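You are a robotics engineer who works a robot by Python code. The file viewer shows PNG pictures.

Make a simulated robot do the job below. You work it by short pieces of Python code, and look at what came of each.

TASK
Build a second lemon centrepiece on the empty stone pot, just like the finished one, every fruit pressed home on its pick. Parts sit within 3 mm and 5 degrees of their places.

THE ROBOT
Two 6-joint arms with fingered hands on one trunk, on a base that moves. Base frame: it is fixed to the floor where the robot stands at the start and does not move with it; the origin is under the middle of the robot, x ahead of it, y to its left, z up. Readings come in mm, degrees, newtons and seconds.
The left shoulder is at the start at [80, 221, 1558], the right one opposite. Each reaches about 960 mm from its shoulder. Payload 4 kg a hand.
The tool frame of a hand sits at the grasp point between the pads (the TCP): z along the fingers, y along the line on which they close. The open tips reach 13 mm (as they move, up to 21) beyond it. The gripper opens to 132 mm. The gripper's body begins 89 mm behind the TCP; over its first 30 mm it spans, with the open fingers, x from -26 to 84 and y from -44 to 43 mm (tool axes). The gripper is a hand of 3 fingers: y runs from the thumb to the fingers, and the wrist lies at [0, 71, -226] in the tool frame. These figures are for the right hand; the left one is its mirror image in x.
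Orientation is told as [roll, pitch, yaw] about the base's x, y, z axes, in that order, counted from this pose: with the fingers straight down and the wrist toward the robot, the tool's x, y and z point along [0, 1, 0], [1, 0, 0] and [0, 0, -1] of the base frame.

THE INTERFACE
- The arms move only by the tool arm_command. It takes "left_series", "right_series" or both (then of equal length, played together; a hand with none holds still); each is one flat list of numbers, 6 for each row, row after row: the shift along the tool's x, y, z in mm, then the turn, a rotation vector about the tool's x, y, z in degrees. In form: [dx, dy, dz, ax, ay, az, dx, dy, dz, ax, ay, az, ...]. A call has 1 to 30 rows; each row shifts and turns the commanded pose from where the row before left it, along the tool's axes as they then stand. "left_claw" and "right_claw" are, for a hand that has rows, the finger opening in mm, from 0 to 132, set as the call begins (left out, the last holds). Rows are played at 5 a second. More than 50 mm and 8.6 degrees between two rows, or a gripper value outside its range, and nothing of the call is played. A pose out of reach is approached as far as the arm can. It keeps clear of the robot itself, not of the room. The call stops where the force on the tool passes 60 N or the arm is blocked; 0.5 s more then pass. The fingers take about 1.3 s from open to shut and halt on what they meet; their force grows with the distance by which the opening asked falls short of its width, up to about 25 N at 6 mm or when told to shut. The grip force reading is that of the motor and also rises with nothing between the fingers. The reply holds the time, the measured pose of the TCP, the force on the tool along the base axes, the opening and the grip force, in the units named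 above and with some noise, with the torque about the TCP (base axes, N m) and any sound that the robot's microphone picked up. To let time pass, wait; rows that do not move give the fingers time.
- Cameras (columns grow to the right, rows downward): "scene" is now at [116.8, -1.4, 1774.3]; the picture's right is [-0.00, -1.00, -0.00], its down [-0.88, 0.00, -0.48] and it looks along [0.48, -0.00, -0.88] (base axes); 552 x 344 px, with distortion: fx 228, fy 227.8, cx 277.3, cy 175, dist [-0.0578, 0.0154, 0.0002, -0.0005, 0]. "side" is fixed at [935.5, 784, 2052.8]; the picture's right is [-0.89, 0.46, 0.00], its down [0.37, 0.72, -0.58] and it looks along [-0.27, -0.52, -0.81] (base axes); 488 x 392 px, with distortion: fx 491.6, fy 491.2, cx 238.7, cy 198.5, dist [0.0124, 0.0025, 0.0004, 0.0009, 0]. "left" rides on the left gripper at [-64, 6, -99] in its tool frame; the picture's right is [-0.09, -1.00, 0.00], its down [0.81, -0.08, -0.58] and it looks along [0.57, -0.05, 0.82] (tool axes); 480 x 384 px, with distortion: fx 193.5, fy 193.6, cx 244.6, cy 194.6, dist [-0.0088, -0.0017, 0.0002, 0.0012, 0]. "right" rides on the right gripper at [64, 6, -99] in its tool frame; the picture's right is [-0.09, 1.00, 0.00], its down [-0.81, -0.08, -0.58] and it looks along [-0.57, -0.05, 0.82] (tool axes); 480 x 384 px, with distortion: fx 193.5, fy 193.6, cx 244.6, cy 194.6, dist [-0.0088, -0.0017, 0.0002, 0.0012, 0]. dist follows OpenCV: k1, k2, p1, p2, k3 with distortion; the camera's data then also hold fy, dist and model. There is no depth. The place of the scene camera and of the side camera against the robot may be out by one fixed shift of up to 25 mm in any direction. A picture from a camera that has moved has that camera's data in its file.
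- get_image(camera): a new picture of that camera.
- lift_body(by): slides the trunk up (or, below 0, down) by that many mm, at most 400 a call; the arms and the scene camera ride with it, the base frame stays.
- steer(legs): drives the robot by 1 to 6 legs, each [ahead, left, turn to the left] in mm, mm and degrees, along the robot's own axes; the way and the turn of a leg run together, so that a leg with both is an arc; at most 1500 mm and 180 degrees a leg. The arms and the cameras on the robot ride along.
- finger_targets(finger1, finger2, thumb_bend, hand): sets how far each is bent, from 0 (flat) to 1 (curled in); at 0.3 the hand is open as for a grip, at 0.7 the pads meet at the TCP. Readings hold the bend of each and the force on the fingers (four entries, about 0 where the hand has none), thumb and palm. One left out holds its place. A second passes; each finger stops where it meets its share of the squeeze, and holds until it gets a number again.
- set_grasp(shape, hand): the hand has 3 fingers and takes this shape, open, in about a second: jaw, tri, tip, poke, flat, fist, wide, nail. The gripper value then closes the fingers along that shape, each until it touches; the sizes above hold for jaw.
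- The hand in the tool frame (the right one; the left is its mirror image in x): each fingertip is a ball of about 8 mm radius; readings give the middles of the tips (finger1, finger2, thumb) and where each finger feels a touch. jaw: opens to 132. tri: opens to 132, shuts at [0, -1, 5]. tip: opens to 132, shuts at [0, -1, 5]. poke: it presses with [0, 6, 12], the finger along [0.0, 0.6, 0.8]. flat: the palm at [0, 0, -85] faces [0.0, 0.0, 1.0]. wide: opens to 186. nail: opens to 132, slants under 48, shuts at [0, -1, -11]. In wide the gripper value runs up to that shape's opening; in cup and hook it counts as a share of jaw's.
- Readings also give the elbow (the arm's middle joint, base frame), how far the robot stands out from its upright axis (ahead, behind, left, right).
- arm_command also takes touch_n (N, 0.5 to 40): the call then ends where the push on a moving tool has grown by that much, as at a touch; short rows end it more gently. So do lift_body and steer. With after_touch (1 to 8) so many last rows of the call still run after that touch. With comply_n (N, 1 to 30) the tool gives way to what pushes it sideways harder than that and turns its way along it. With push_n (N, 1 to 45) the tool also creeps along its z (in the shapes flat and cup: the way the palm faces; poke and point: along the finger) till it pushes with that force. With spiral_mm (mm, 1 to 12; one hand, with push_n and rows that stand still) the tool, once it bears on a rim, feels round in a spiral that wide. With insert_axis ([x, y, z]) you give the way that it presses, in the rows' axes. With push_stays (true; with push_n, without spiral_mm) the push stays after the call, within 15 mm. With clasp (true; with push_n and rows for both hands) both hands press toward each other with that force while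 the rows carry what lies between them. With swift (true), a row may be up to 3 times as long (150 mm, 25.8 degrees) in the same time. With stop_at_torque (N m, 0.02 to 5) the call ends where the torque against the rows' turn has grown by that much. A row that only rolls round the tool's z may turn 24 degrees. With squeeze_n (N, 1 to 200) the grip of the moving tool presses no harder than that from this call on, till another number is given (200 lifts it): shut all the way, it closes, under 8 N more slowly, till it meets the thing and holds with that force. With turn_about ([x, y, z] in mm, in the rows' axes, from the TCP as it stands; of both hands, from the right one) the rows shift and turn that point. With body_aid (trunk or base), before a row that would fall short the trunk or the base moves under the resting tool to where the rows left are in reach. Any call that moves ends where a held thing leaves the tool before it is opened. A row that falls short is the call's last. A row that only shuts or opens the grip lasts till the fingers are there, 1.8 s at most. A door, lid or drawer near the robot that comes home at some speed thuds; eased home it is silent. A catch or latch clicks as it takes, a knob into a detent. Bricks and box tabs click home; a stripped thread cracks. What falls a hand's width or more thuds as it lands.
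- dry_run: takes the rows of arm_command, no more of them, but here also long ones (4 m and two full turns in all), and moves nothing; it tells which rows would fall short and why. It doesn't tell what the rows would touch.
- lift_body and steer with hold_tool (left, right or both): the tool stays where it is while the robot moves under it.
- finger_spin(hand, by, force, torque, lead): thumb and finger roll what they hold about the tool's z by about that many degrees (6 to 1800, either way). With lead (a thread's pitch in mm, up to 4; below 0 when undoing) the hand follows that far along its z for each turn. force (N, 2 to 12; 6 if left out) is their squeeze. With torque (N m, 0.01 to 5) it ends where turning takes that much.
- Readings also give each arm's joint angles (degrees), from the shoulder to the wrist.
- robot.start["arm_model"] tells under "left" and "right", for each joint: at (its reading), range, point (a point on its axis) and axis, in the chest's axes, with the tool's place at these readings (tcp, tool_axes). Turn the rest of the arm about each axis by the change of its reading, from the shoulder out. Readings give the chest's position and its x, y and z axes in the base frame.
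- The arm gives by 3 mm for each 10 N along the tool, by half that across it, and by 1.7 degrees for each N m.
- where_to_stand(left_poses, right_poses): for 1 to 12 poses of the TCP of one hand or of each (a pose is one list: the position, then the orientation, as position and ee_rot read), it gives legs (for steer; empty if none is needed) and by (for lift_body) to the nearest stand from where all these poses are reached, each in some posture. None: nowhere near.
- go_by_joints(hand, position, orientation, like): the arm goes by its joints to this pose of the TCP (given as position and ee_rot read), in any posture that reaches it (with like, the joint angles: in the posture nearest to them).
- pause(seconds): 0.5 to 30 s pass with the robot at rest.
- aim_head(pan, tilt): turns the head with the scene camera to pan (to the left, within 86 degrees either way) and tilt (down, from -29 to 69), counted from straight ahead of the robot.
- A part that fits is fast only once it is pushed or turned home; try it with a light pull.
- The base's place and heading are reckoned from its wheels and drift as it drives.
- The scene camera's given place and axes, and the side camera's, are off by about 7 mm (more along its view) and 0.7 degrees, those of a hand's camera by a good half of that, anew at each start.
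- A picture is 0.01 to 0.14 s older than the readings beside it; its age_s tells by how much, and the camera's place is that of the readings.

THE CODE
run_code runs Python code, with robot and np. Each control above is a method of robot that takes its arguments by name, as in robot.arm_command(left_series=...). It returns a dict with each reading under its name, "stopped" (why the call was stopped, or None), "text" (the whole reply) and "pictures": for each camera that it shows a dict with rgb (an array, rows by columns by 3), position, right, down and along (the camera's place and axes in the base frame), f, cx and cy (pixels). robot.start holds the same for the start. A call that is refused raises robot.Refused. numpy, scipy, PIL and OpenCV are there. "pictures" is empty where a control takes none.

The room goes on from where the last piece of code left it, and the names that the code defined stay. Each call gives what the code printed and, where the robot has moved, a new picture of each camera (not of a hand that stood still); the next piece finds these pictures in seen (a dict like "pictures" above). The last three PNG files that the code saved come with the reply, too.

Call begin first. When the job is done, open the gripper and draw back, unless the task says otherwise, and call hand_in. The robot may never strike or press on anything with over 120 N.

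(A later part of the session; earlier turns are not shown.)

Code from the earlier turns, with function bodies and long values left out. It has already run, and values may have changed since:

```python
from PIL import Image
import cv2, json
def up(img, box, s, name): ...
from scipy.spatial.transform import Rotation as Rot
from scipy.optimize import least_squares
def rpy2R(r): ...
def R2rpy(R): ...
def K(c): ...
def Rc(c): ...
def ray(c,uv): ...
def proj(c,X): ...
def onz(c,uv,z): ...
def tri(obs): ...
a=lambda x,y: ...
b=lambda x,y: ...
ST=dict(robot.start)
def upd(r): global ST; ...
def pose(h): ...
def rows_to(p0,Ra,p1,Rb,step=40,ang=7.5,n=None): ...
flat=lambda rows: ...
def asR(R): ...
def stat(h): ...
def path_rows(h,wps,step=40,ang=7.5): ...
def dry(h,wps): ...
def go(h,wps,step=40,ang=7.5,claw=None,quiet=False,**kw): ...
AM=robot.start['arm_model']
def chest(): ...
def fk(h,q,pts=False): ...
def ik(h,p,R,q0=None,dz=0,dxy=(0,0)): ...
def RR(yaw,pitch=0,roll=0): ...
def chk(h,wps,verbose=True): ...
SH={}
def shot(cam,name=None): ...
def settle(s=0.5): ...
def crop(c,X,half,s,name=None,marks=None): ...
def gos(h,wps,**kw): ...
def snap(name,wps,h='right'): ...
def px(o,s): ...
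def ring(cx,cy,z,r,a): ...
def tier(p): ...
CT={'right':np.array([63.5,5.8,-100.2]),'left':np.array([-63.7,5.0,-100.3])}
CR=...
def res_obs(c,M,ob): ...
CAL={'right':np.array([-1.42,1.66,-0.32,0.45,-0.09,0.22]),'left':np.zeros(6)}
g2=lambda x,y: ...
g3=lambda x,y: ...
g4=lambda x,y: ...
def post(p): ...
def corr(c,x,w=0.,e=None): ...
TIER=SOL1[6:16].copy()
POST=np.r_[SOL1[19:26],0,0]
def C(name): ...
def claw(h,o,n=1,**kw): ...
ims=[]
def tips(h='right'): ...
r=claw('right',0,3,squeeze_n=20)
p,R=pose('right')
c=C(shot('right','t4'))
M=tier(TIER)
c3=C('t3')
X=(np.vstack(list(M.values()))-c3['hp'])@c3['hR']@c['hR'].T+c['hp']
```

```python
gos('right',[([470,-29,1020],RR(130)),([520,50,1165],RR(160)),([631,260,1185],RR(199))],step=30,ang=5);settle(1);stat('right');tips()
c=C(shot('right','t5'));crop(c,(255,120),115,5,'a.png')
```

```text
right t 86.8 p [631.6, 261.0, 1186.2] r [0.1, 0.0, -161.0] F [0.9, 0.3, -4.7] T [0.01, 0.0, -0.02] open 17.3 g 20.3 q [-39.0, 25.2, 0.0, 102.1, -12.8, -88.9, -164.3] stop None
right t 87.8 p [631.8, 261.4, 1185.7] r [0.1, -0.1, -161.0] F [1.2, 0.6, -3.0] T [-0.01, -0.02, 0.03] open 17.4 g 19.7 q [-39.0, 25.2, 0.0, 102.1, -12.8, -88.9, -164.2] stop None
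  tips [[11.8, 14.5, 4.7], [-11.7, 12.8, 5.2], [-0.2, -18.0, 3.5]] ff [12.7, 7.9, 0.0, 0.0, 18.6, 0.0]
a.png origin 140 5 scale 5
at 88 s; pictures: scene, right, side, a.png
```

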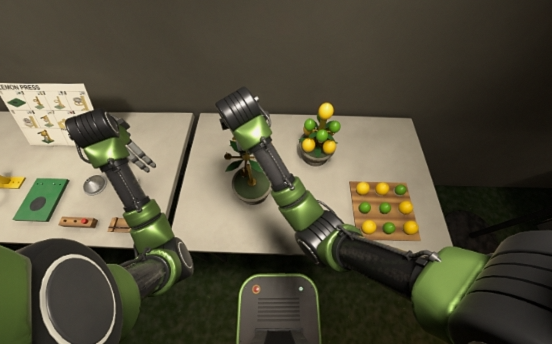

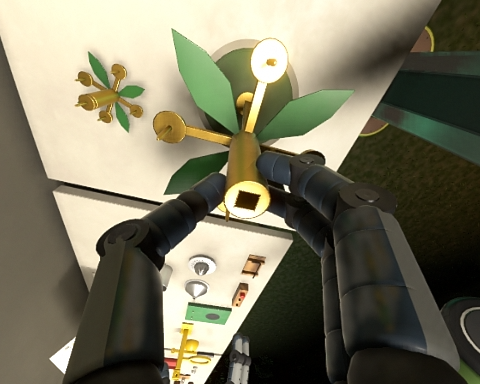

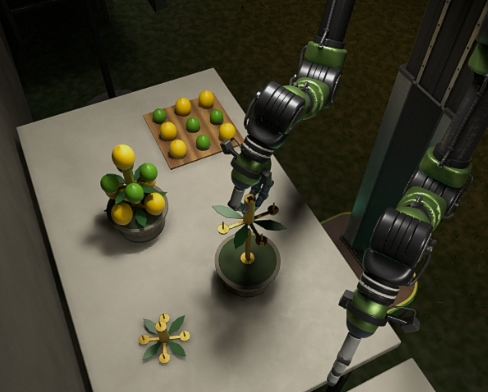

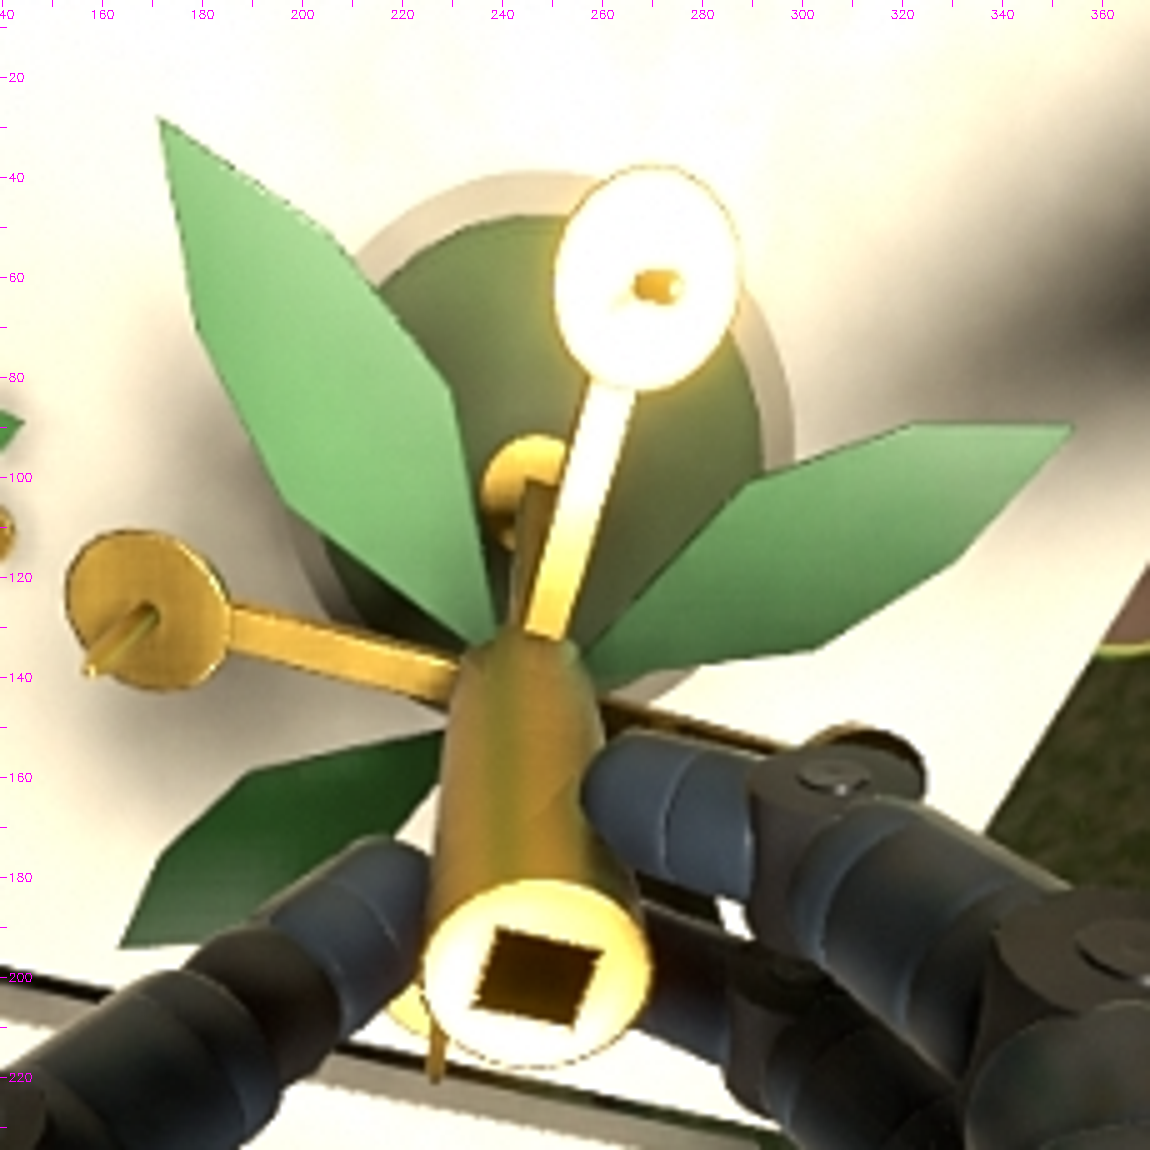

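```python
k5=px((140,5),5)
ob=dict(leaf=[k5(158,116),k5(1076,427),k5(118,948)],hole=[k5(495,925),k5(605,952),k5(573,1029),k5(470,1006)],disc=[k5(646,287),k5(149,614)],tip=[k5(681,287),k5(87,674),k5(434,1085)],top=[k5(538,977)])
def xf(M,x,c0):
    R=Rot.from_rotvec(np.radians(x[3:6])).as_matrix()
    return {k:(v-c0)@R.T+c0+x[:3] for k,v in M.items()}
T0=TIER.copy();T0[0:2]=631,260;T0[2]=-3;dz=1185-920
for i in(3,5,7,9):T0[i]+=dz
c=C('t5');c0=np.array([631,260,T0[7]-7])
s=least_squares(lambda x:res_obs(c,xf(tier(T0),x,c0),ob),np.zeros(6));print(s.x,s.fun.std())
Rt=Rot.from_rotvec(np.radians(s.x[3:6])).as_matrix();bot=c0+s.x[:3]
HB=c['hR'].T@(bot-c['hp']);HR=c['hR'].T@Rt;print('bottom',bot,'in hand',HB,'axis in hand',HR[:,2]*57.3)
print('post base corners px',proj(c,post(POST)['base']),'seen',k5(526,480))
def Rz(a): return Rot.from_euler('z',a,degrees=True).as_matrix()
wl=[([540,520,1160],Rz(-35)@RR(-95,-25)),([480,420,1075],Rz(-45)@RR(-90,-45))]
chk('left',wl);print(dry('left',wl))
```

```text
[ 2.72  0.99  1.73  0.42 -1.36  1.2 ] 0.3561834017271327
bottom [ 633.72  260.99 1117.96] in hand [ 0.56 -1.45 68.02] axis in hand [  0.04   1.4  -57.28]
post base corners px [[243.04 106.73]
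 [248.81 108.57]
 [250.62 102.3 ]
 [244.77 100.41]] seen (244.7, 100.5)
  [ 540.  520. 1160.] [  32.   -8.    0.  136.    5.  -80. -151.] err 0.0
  [ 480.  420. 1075.] [  38.  -33.    0.  131.   36.  -52. -167.] err 0.0
left hand would fall short: row 4 (row 4: the arm would meet the robot's body; short by 51.0 mm and 7.0 degrees; no clear posture reaches the last pose from here; it does with the base 100.0 mm ahead and 0.0 to the left; it does with the tool turned by [-7.0, 7.0, -11.0] degrees about the base axes; with body_aid the robot looks for a place from which the rows are in reach)
left fingertips at the last pose, as now bent (base frame): [[423.0, 370.0, 1061.0], [435.0, 358.0, 1079.0], [533.0, 470.0, 1071.0]]
at 88 s; pictures: scene, side
```

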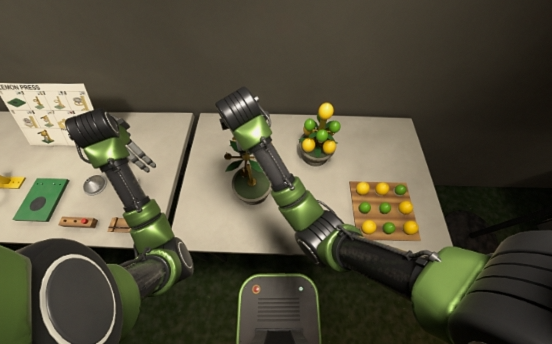

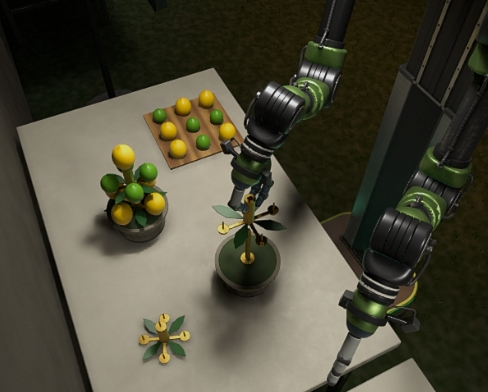

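```python
def camat(h,p,R):
    c=dict(SH['r0' if h=='right' else 'l0']);c['position']=np.array(p)+R@(CT[h]+CAL[h][:3]);c['right'],c['down'],c['along']=(R@CR[h]).T;return c
def margin(h,q):
    rg=np.array(AM[h]['range']);idx=[0,1,3,4,5,6];return np.min(np.minimum(q[idx]-rg[idx,0],rg[idx,1]-q[idx]))
for p in([560,450,1070],[620,460,1070]):
  for yaw in(-60,-90,-120):
    for roll in(-40,-60,-80):
        R=RR(yaw,-10,roll);q,e=ik('left',p,R);c=camat('left',p,R)
        print(p,yaw,roll,q.round(),round(e),'cam',c['position'].round(),proj(c,[[631,260,1080],[631,260,960]]).round().tolist())
```

```text
[560, 450, 1070] -60 -40 [  26.    4.    0.  104.    2. -115.  -86.] 39 cam [ 491.  480. 1162.] [[93.0, 81.0], [190.0, 99.0]]
[560, 450, 1070] -60 -60 [  33.    8.    0.   90.   20. -115.  -90.] 47 cam [ 491.  510. 1146.] [[157.0, 97.0], [233.0, 125.0]]
[560, 450, 1070] -60 -80 [  37.   16.    0.   67.   34. -115.  -96.] 50 cam [ 491.  532. 1121.] [[205.0, 118.0], [268.0, 154.0]]
[560, 450, 1070] -90 -40 [  26.    2.    0.  112.    3. -106. -108.] 0 cam [ 480.  503. 1140.] [[120.0, 157.0], [196.0, 128.0]]
[560, 450, 1070] -90 -60 [  34.    5.    0.  100.   22. -109. -110.] 0 cam [ 480.  523. 1118.] [[169.0, 141.0], [242.0, 129.0]]
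[560, 450, 1070] -90 -80 [  40.    9.    0.   84.   37. -110. -112.] 0 cam [ 480.  536. 1090.] [[214.0, 136.0], [288.0, 137.0]]
[560, 450, 1070] -120 -40 [  29.   -3.    0.  115.   14.  -89. -133.] 0 cam [ 486.  528. 1120.] [[164.0, 203.0], [213.0, 149.0]]
[560, 450, 1070] -120 -60 [  37.    1.    0.  104.   32.  -93. -134.] 0 cam [ 486.  541. 1091.] [[195.0, 172.0], [252.0, 127.0]]
[560, 450, 1070] -120 -80 [  42.    5.    0.   88.   48.  -96. -135.] 0 cam [ 486.  542. 1058.] [[229.0, 148.0], [298.0, 110.0]]
[620, 460, 1070] -60 -40 [  23.   14.    0.   92.    2. -115.  -84.] 28 cam [ 551.  490. 1162.] [[96.0, 9.0], [204.0, 55.0]]
[620, 460, 1070] -60 -60 [  30.   19.    0.   77.   19. -115.  -88.] 28 cam [ 551.  520. 1146.] [[173.0, 45.0], [252.0, 90.0]]
[620, 460, 1070] -60 -80 [  34.   27.    0.   54.   33. -115.  -94.] 21 cam [ 551.  542. 1121.] [[226.0, 77.0], [291.0, 124.0]]
[620, 460, 1070] -90 -40 [  23.   10.    0.  101.    3. -104. -106.] 0 cam [ 540.  513. 1140.] [[95.0, 105.0], [188.0, 86.0]]
[620, 460, 1070] -90 -60 [  31.   14.    0.   89.   21. -105. -108.] 0 cam [ 540.  533. 1118.] [[158.0, 94.0], [243.0, 88.0]]
[620, 460, 1070] -90 -80 [  36.   18.    0.   72.   38. -106. -111.] 0 cam [ 540.  546. 1090.] [[213.0, 92.0], [296.0, 96.0]]
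[620, 460, 1070] -120 -40 [  26.    5.    0.  105.   12.  -87. -131.] 0 cam [ 546.  538. 1120.] [[129.0, 173.0], [188.0, 118.0]]
[620, 460, 1070] -120 -60 [  33.    9.    0.   94.   31.  -89. -132.] 0 cam [ 546.  551. 1091.] [[169.0, 139.0], [233.0, 92.0]]
[620, 460, 1070] -120 -80 [  38.   13.    0.   77.   48.  -91. -134.] 0 cam [ 546.  552. 1058.] [[209.0, 112.0], [285.0, 67.0]]
at 88 s; pictures: none, as the robot has not moved
```

```python
gos('left',[([580,520,1130],RR(-125,-10,-35)),([560,435,1070],RR(-120,-10,-65))])
# wanted tier pose: upright, turned like the post
Rw=Rz(POST[2]+3)@HR.T   # hand rotation that makes the tier model upright
tgt=np.array([POST[0],POST[1],POST[3]+15])
pw=tgt-Rw@HB;print(pw,R2rpy(Rw))
gos('right',[(pw,Rw)],step=10,ang=2);settle(1)
c=C(shot('right','t6'));print('bottom est',c['hp']+c['hR']@HB,np.degrees(Rot.from_matrix(c['hR']@HR).as_rotvec()))
cl=C(shot('left','lt6'));crop(cl,[631,260,1080],70,7,'a.png',marks=np.array([tgt,post(POST)['top'][0]]))
```

```text
left t 91.2 p [556.8, 434.6, 1068.1] r [51.6, -48.6, -137.9] F [-1.1, 0.5, 0.4] T [-0.01, -0.03, -0.01] open 132.1 g 0.1 q [37.9, -0.2, 0.0, 102.1, 36.5, -93.2, -133.6] stop None
[ 631.19  260.48 1161.01] [   0.04   -1.4  -161.95]
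right t 92.7 p [630.6, 262.6, 1160.0] r [0.1, -1.4, -161.8] F [-0.9, 0.1, -3.3] T [-0.01, -0.02, -0.02] open 17.5 g 19.4 q [-39.0, 24.2, 0.0, 99.3, -13.0, -86.8, -162.7] stop None
bottom est [ 630.7   260.45 1093.11] [-0.06  0.    0.34]
a.png origin 138 100 scale 7
at 94 s; pictures: scene, right, left, side, a.png
```

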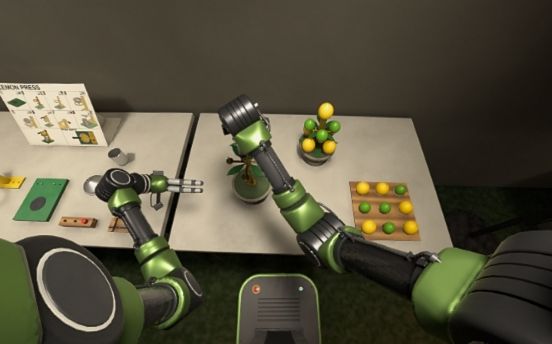

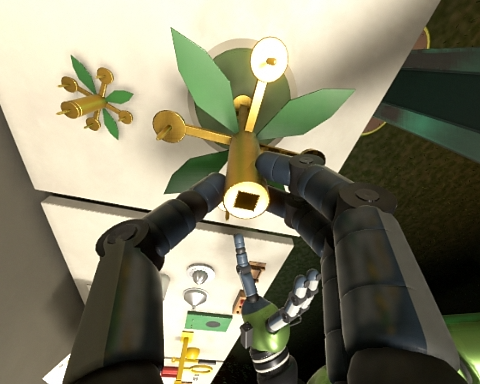

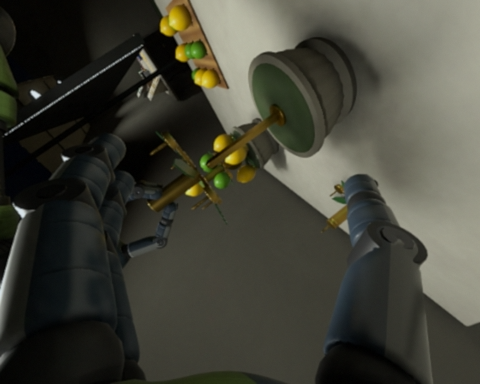

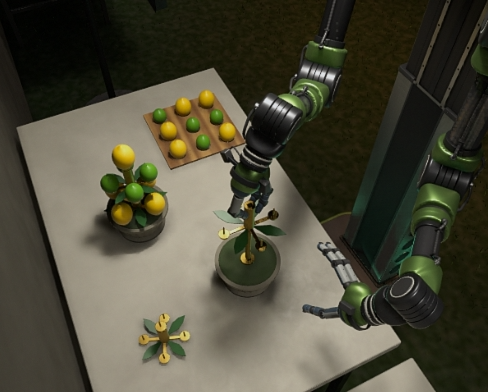

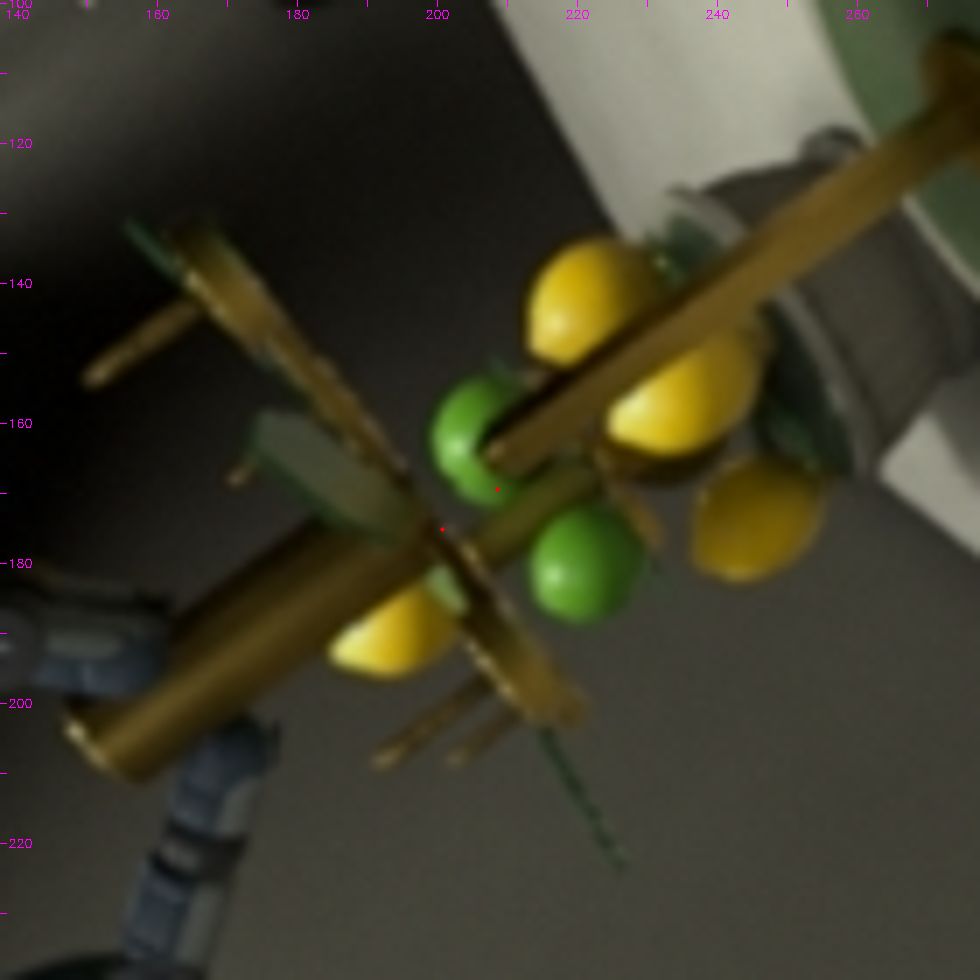

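```python
def rel(h,d,step=5,dR=None,**kw):
    p,R=pose(h);return go(h,[(p+np.array(d,float),R if dR is None else dR@R)],step=step,**kw)
r=rel('right',[0.4,-0.5,0]);r=rel('right',[0,0,-36],step=3,touch_n=4);tips()
c=C(shot('right','t7'));print('bottom est',c['hp']+c['hR']@HB)
```

```text
right t 94.0 p [630.2, 261.6, 1161.0] r [0.1, -1.4, -161.8] F [0.8, 0.6, -4.0] T [-0.01, 0.03, -0.01] open 17.5 g 19.7 q [-38.9, 24.2, 0.0, 99.3, -12.9, -86.8, -162.8] stop None
right t 97.1 p [630.6, 261.5, 1124.4] r [0.1, -1.3, -161.8] F [0.5, 0.4, -2.2] T [0.03, -0.08, 0.0] open 17.1 g 19.9 q [-39.0, 21.8, 0.0, 96.6, -13.1, -81.7, -161.5] stop None
  tips [[11.6, 14.3, 3.7], [-11.7, 11.5, 4.9], [0.0, -19.1, 4.1]] ff [12.2, 7.4, 0.1, 0.0, 18.4, 0.1]
bottom est [ 631.26  259.82 1057.01]
at 97 s; pictures: scene, right, side
```

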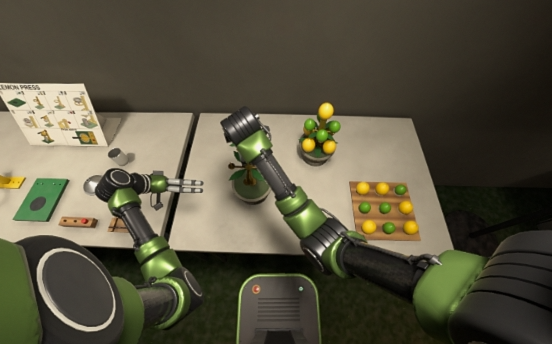

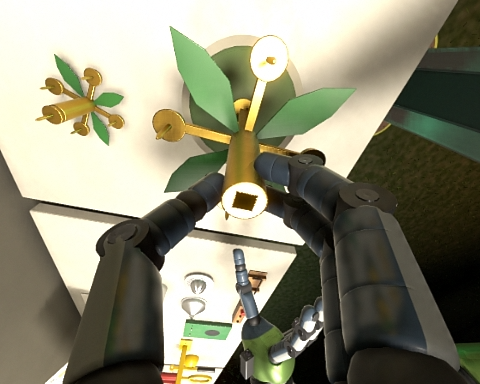

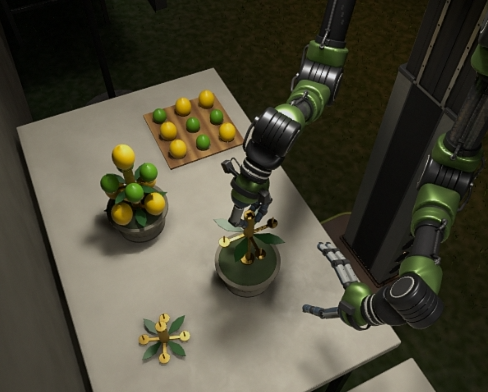

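```python
r=rel('right',[0,0,-50],step=4,touch_n=6);tips()
if not r['stopped']:
    r=rel('right',[0,0,-50],step=4,touch_n=6);tips()
if not r['stopped']:
    r=rel('right',[0,0,-22],step=2,touch_n=7);tips()
c=C(shot('right','t8'));print('bottom est',c['hp']+c['hR']@HB)
cl=C(shot('left','lt8'));crop(cl,[631,260,980],80,6,'a.png')
```

```text
right t 100.2 p [630.3, 260.7, 1076.5] r [0.1, -1.4, -161.9] F [0.3, -3.9, -2.2] T [0.0, -0.02, -0.03] open 17.1 g 20.3 q [-38.9, 19.6, 0.0, 91.4, -13.5, -74.6, -159.8] stop None
  tips [[11.6, 14.3, 3.7], [-11.7, 11.5, 4.9], [0.3, -18.2, 3.6]] ff [14.9, 8.0, 0.0, 0.0, 18.7, 0.0]
right t 103.5 p [630.0, 259.6, 1027.0] r [0.1, -1.4, -161.8] F [-0.3, -1.1, -2.8] T [0.04, -0.04, -0.02] open 17.6 g 20.0 q [-38.8, 18.1, 0.0, 85.0, -14.0, -66.9, -158.0] stop None
  tips [[11.6, 14.3, 3.7], [-11.7, 11.5, 4.9], [0.3, -18.2, 3.6]] ff [14.4, 8.6, 0.0, 0.1, 18.2, 0.0]
right t 106.2 p [630.7, 260.6, 1013.2] r [0.1, -1.4, -161.8] F [-1.0, -3.3, -1.1] T [0.03, 0.01, -0.01] open 18.3 g 20.1 q [-38.8, 18.0, 0.0, 82.8, -14.3, -64.7, -157.4] stop stopped in row 11 (right hand): the force on the tool changed by as much as was asked; the commanded pose now lies on the row's line, as far along as the tool got
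  tips [[11.9, 14.9, 3.3], [-11.8, 13.4, 4.6], [0.6, -18.9, 2.7]] ff [14.5, 8.9, 0.0, 0.1, 17.4, 0.2]
bottom est [631.16 259.94 944.21]
a.png origin 179 53 scale 6
at 106 s; pictures: scene, right, side, a.png
```

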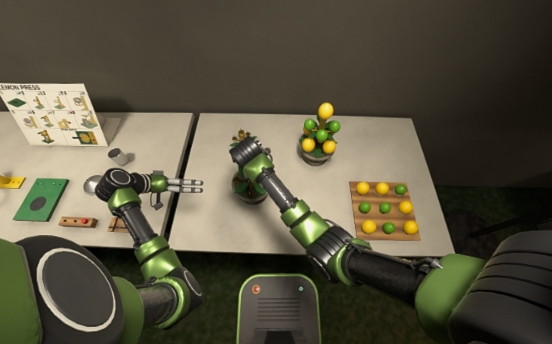

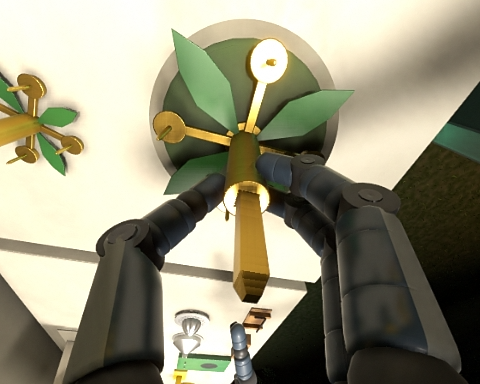

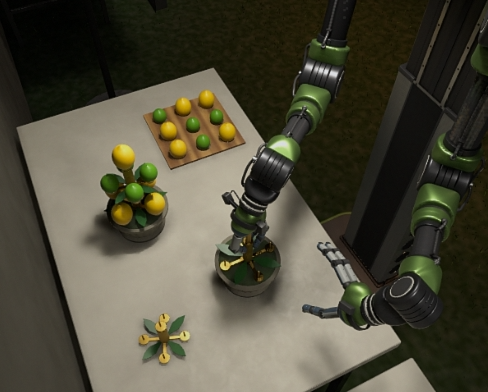

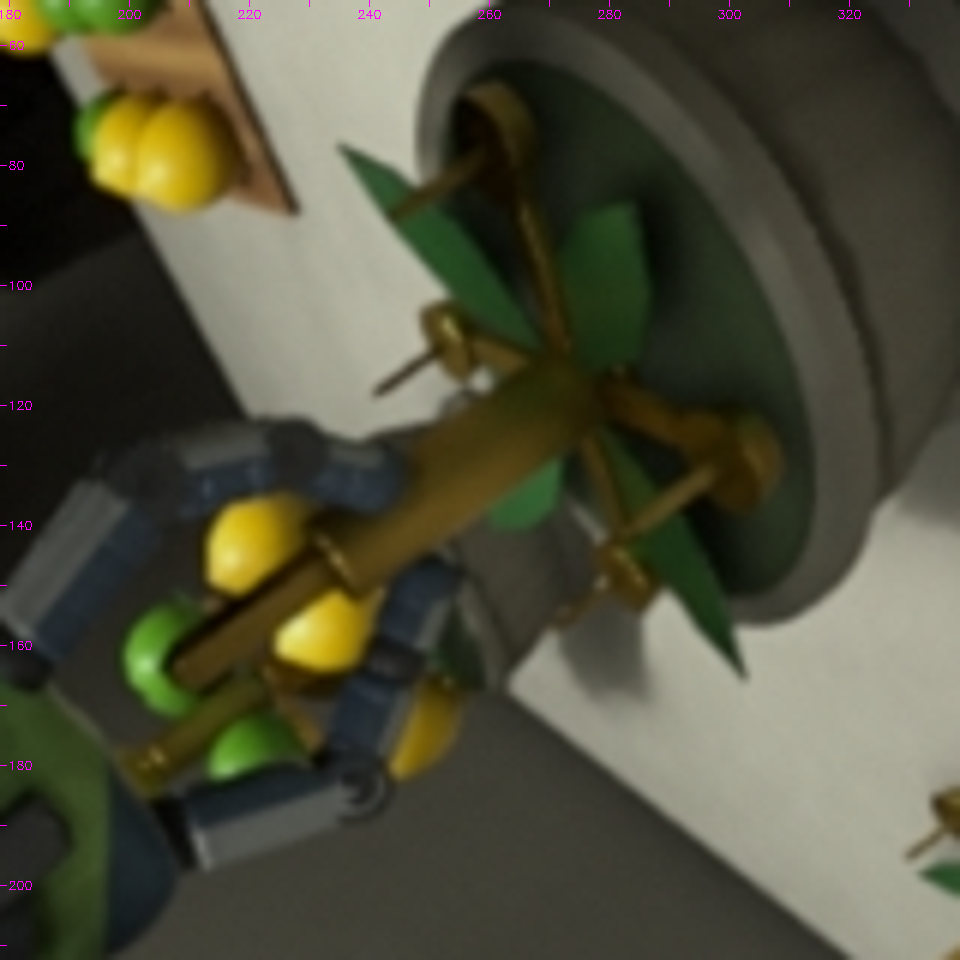

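```python
r=upd(robot.arm_command(right_series=[0.]*6*6,push_n=8));stat('right');print(ST.get('right_mean force'))
c=C(shot('right'));print('bottom est',c['hp']+c['hR']@HB)
rel('right',[0,0,2]);claw('right',60,3);stat('right')
rel('right',[0,0,100],step=20)
c=snap('u1',[([640,275,1105],RR(170,0))]);c=C('u1')
TL=T0.copy();TL[:3]=POST[:3]
for i in(3,5,7,9):TL[i]=TIER[i]+(943.2-(TIER[7]-7))
crop(c,[631,260,970],100,5,'a.png',marks=np.vstack(list(tier(TL).values())));print(TL)
```

```text
right t 107.5 p [630.7, 260.7, 1012.7] r [0.2, -1.3, -161.8] F [-0.3, -4.2, 4.2] T [0.01, 0.01, 0.0] open 18.3 g 19.9 q [-38.9, 18.0, 0.0, 82.6, -14.4, -64.3, -157.3] stop None
[-0.3, -3.97, 3.08]
bottom est [631.33 259.67 944.11]
right t 108.1 p [630.7, 260.7, 1012.9] r [0.2, -1.3, -161.8] F [-0.4, -3.8, 2.5] T [-0.01, 0.0, -0.03] open 18.3 g 19.7 q [-38.9, 18.0, 0.0, 82.7, -14.4, -64.5, -157.3] stop None
right t 110.7 p [630.8, 260.5, 1013.5] r [0.2, -1.4, -161.9] F [0.5, 0.2, -0.2] T [-0.02, 0.01, -0.02] open 59.6 g 0.1 q [-38.8, 18.0, 0.0, 82.8, -14.2, -64.7, -157.5] stop None
right t 112.2 p [630.1, 261.2, 1110.0] r [0.2, -1.4, -161.9] F [0.0, 0.6, -0.5] T [0.01, -0.02, 0.04] open 59.6 g 0.1 q [-39.0, 21.1, 0.0, 94.9, -13.2, -79.4, -161.0] stop None
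a.png origin 150 7 scale 5
[ 631.17  259.83   -2.77  958.03   88.46 1027.25    7.93  950.2    62.3   978.88]
at 114 s; pictures: scene, right, side, a.png
```

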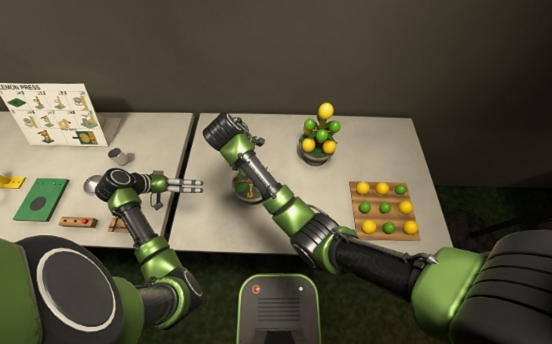

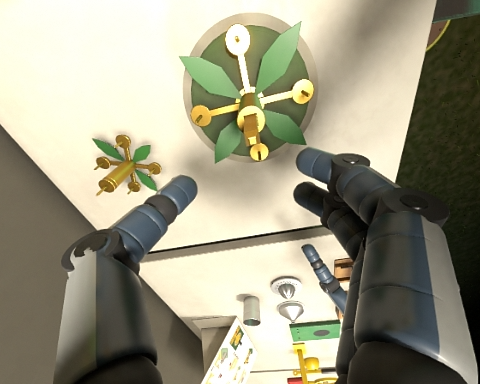

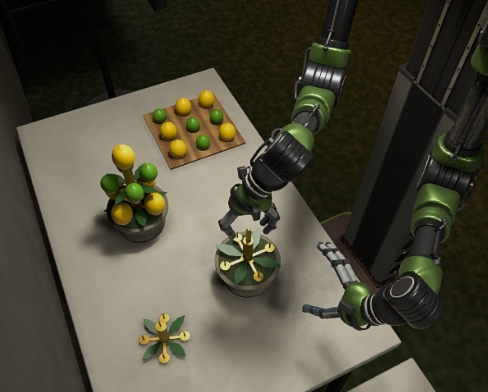

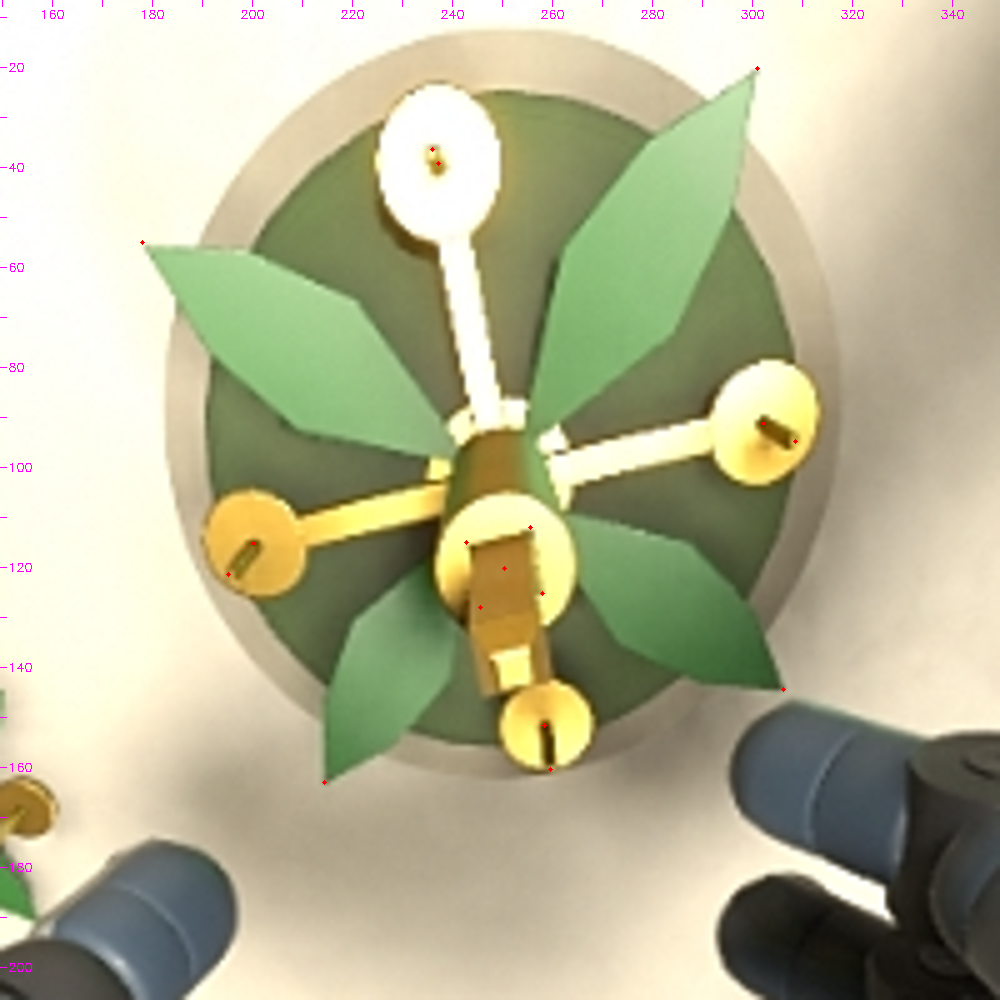

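```python
c=snap('f1',[([600,180,1130],RR(160,-5)),([520,-100,1090],RR(130,-5)),([560,-260,1040],RR(115,0))]);stat('right')
c=snap('f2',[([470,-300,1000],RR(95,-20))]);stat('right')
c=snap('f3',[([560,-330,1020],RR(130,0,15))]);stat('right')
Image.fromarray(np.hstack([cv2.resize(SH[k]['rgb'][:300,60:420],None,fx=2,fy=2,interpolation=cv2.INTER_CUBIC) for k in('f1','f2','f3') if k in SH])).save('a.png')
```

```text
right t 119.1 p [560.4, -261.8, 1037.9] r [0.2, -0.1, 114.9] F [0.3, -0.1, -0.7] T [0.0, 0.01, 0.01] open 59.6 g 0.0 q [19.9, -0.1, 0.0, 110.1, -27.5, -80.7, -137.5] stop None
right t 121.0 p [471.7, -298.0, 998.7] r [-20.1, 1.5, 94.8] F [0.0, -0.7, -0.2] T [0.02, 0.02, 0.03] open 59.6 g 0.0 q [37.7, -18.6, 0.0, 117.9, -21.1, -58.8, -121.0] stop None
right t 123.3 p [560.2, -332.3, 1019.8] r [-9.7, -11.4, 131.0] F [-0.8, 0.6, -0.3] T [0.02, 0.0, 0.02] open 59.6 g 0.1 q [38.8, 7.6, 0.0, 99.1, 2.5, -76.9, -165.3] stop None
at 123 s; pictures: scene, right, side
```

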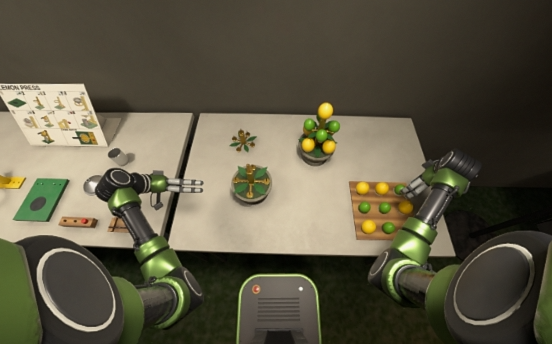

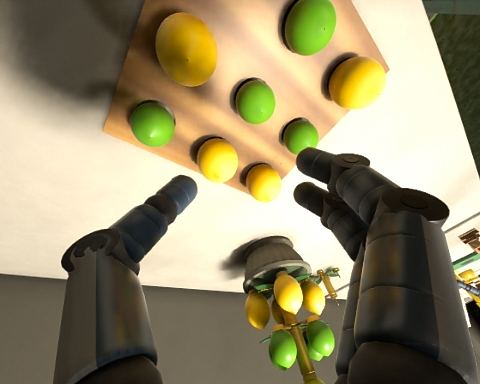

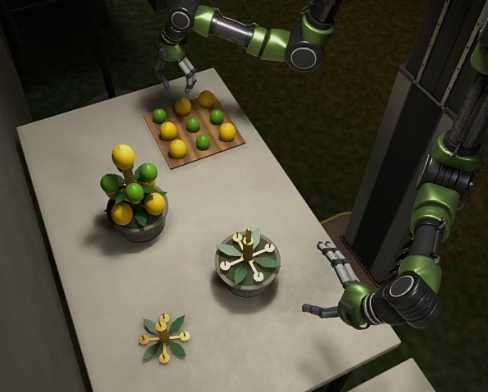

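```python
crop(SH['f1'],(240,130),130,4,'a.png');crop(SH['f2'],(240,130),130,4,'b.png');crop(SH['r4'],(235,290),50,10,'c.png')
```

```text
a.png origin 110 0 scale 4
b.png origin 110 0 scale 4
c.png origin 185 240 scale 10
at 123 s; pictures: a.png, b.png, c.png
```

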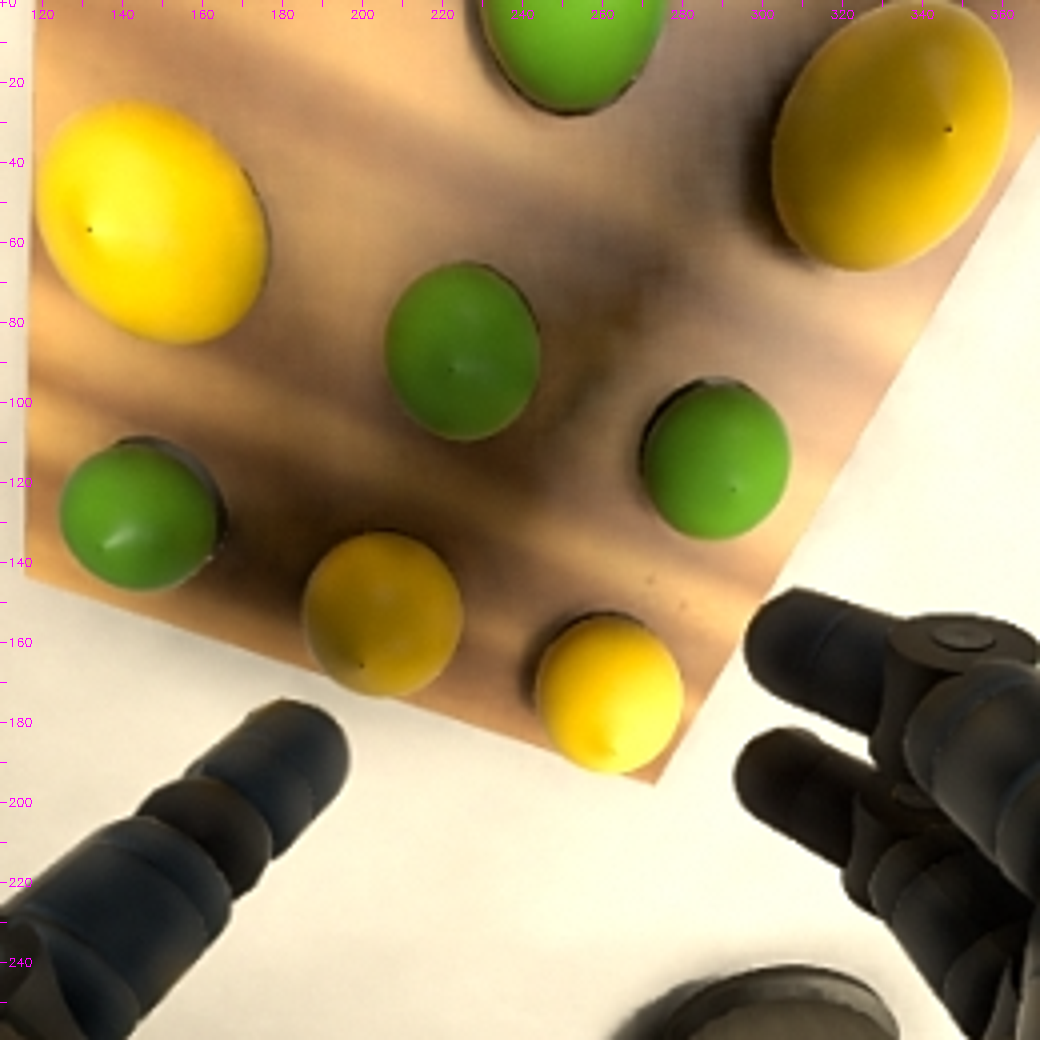

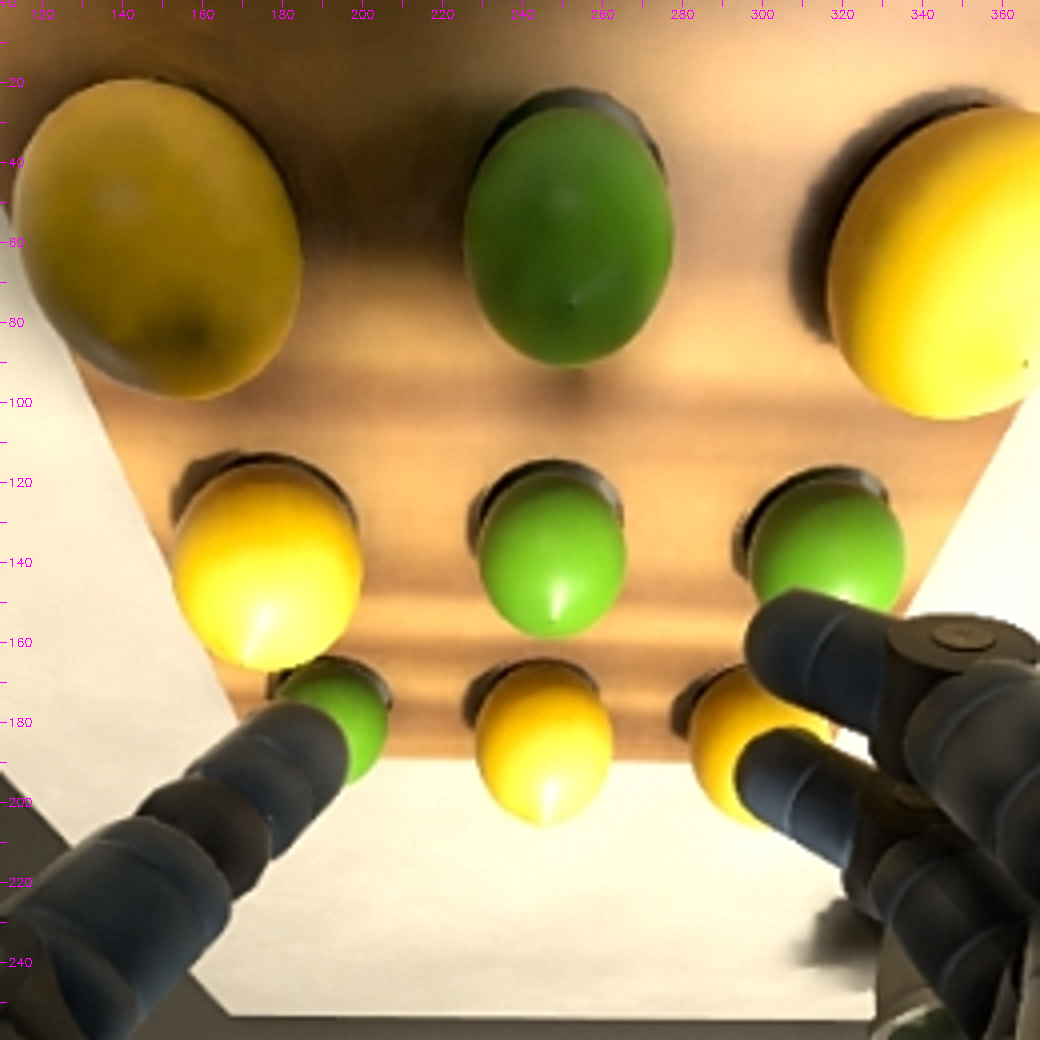

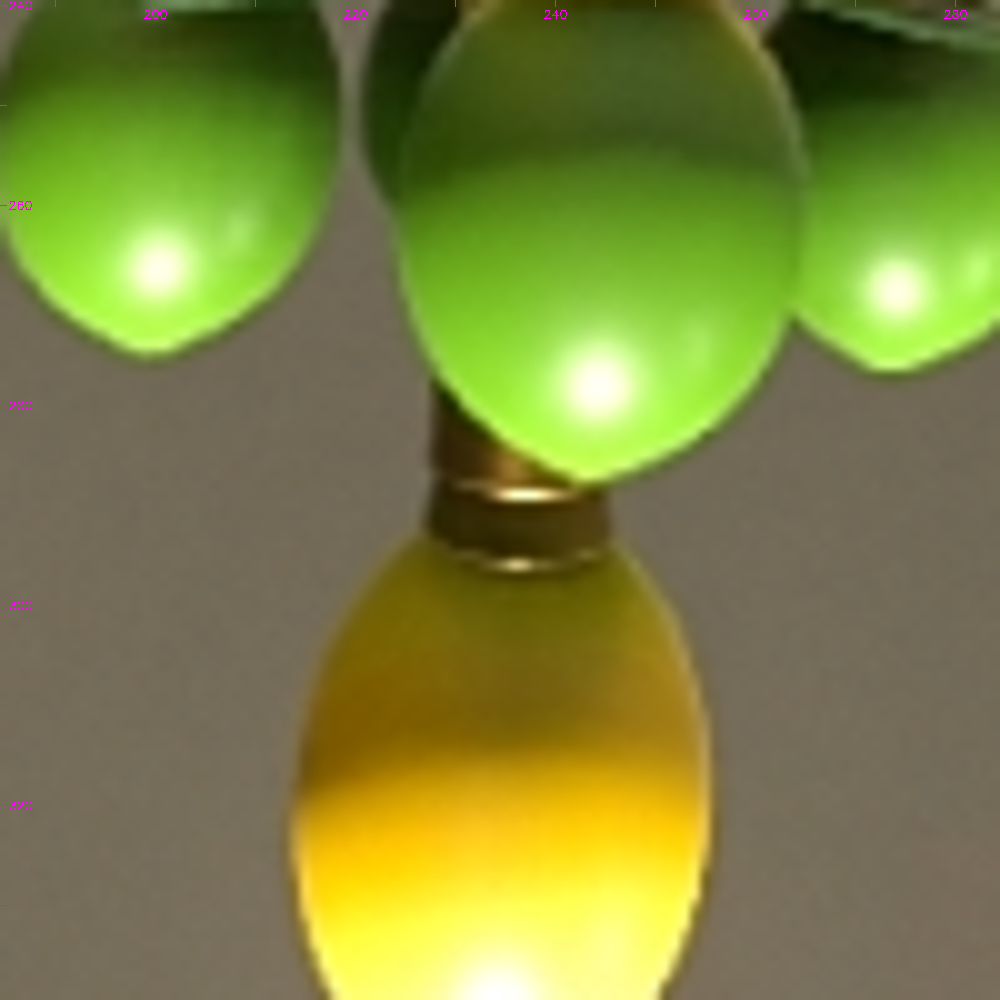

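```python
from scipy.ndimage import map_coordinates,gaussian_filter1d
def basis(u):
    u=u/np.linalg.norm(u);e1=np.cross([0,1,0],u);e1/=np.linalg.norm(e1);return np.c_[e1,np.cross(u,e1),u]
def contour(c,m,u,a,b,N=72):
    A=basis(np.array(u,float))*[a,a,b];o=np.linalg.solve(A,c['position']-m);d=np.linalg.norm(o);n=o/d
    e1=np.cross(n,[.37,.11,.92]);e1/=np.linalg.norm(e1);e2=np.cross(n,e1);t=np.arange(N)*2*np.pi/N
    Q=n/d+np.sqrt(1-1/d**2)*(np.outer(np.cos(t),e1)+np.outer(np.sin(t),e2))
    return proj(c,Q@A.T+m),Q[:,2]
def fscore(I,kind):
    R,G,B=I[...,0],I[...,1],I[...,2]
    if kind=='L': return np.minimum((np.minimum(R,G)-B)/(np.maximum(R,G)+15)-.42,(R-G)/(R+15)+.12)
    return (G-np.maximum(R,B))/(G+15)-.12
def edges(c,m,u,a,b,kind,w=4,zl=(-.8,.82),excl=None):
    U,z=contour(c,m,u,a,b);T=np.roll(U,-1,0)-np.roll(U,1,0);Nn=np.c_[T[:,1],-T[:,0]];Nn/=np.linalg.norm(Nn,axis=1)[:,None]
    Nn*=np.sign(((U-U.mean(0))*Nn).sum(1))[:,None]
    t=np.arange(-w-3,w+3.01,.25);I=c['rgb'].astype(float);H,W=I.shape[:2];out=[]
    for i in range(len(U)):
        if not zl[0]<z[i]<zl[1]: continue
        Q=U[i]+np.outer(t,Nn[i])
        if Q.min()<0 or Q[:,0].max()>W-1 or Q[:,1].max()>H-1: continue
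        if excl is not None and excl[int(U[i,1]),int(U[i,0])]: continue
        V=np.stack([map_coordinates(I[...,k],[Q[:,1],Q[:,0]],order=1) for k in range(3)],1)
        sc=fscore(V,kind);g=np.linalg.norm(gaussian_filter1d(V,2,axis=0,order=1),axis=1)
        best=None
        for j in range(12,len(t)-12):
            if g[j]>=g[j-1] and g[j]>g[j+1] and g[j]>1.5 and sc[j-12:j-6].mean()>0 and sc[j+6:j+12].mean()<0:
                v=(sc[j-8:j-3].mean()-sc[j+3:j+8].mean())/(1+abs(t[j])*.15)
                if best is None or v>best[0]: best=(v,t[j]+.125*(g[j-1]-g[j+1])/(g[j-1]-2*g[j]+g[j+1]))
        if best: out.append(U[i]+best[1]*Nn[i])
    return np.array(out).reshape(-1,2)
def rays(c,U):
    if len(U)==0: return np.zeros((0,3))
    p=cv2.undistortPoints(np.array(U,float)[:,None],K(c),np.array(c['dist'],float))[:,0]
    return np.c_[p,np.ones(len(p))]@Rc(c).T
def silres(c,D,m,u,a,b):
    Ai=np.linalg.inv(basis(np.array(u,float))*[a,a,b]);o=Ai@(c['position']-m);d=D@Ai.T;d/=np.linalg.norm(d,axis=1)[:,None]
    return (np.linalg.norm(np.cross(d,o),axis=1)-1)*a
UP=np.array([0,0,1.])
def fitfruit(cs,m,kind,ab,free=False,ws=(7,4,2.5),zprior=None):
    x=np.r_[m,ab]
    for w in ws:
        E=[edges(c,x[:3],UP,x[3],x[4],kind,w) for c in cs];D=[rays(c,e) for c,e in zip(cs,E)]
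        def f(y):
            r=np.concatenate([silres(c,d,y[:3],UP,y[3],y[4]) for c,d in zip(cs,D)])
            return np.r_[r,(y[3:]-ab)*(.1 if free else 30),(y[:3]-m)*.02,[] if zprior is None else [(y[2]-zprior)*5]]
        s=least_squares(f,x,loss='cauchy',f_scale=.5);x=s.x
    return x,[len(e) for e in E],np.median(abs(s.fun)),E
def draw(c,items,box,s,name=None):
    x0,y0,x1,y1=box;im=np.array(Image.fromarray(c['rgb']).crop(box).resize(((x1-x0)*s,(y1-y0)*s),Image.BICUBIC))
    for U,col in items:
        for m in U: cv2.circle(im,(int((m[0]-x0+.5)*s),int((m[1]-y0+.5)*s)),1,col,-1)
    if name: Image.fromarray(im).save(name)
    return im
cs=[C(k) for k in('f1','f2','f3')]
kinds=['LGL','GGL','LLG']
FR={};it=[[],[],[]]
for i,xx in enumerate((457,542,627)):
    for j,yy in enumerate((-206,-291,-376)):
        kd=kinds[i][j];x,n,e,E=fitfruit(cs,np.array([xx-2.*j,yy-2*i,888. if kd=='L' else 880]),kd,np.array([25.,32] if kd=='L' else [21.,25]),True,ws=(10,6,3,2.5))
        FR[i,j]=(kd,x);print(i,j,kd,x,n,round(e,2))
        for k in range(3): it[k]+=[(E[k],(255,0,0)),(contour(cs[k],x[:3],UP,x[3],x[4])[0],(0,0,255))]
draw(cs[0],it[0],(100,0,400,220),4,'a.png');draw(cs[1],it[1],(100,0,400,220),4,'b.png')
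```

```text
0 0 L [ 455.01 -207.67  881.69   26.53   34.84] [62, 55, 64] 0.28
0 1 G [ 452.17 -292.24  880.61   21.97   13.09] [32, 42, 46] 0.29
0 2 L [ 381.53 -300.4  1063.31    0.7    -0.68] [0, 54, 0] 0.01
1 0 G [ 539.18 -211.17  880.08   22.2    16.69] [67, 40, 44] 0.64
1 1 G [ 537.41 -295.51  878.87   22.19   21.06] [63, 68, 55] 0.42
1 2 L [ 534.29 -380.25  884.62   25.91   34.18] [72, 60, 67] 0.35
2 0 L [ 625.56 -212.9   881.5    26.84   33.69] [72, 34, 60] 0.48
2 1 L [ 621.48 -298.34  883.     26.46   33.9 ] [68, 53, 62] 0.51
2 2 G [ 619.63 -383.6   875.56   22.76   26.78] [69, 25, 63] 0.26
at 123 s; pictures: a.png, b.png
```

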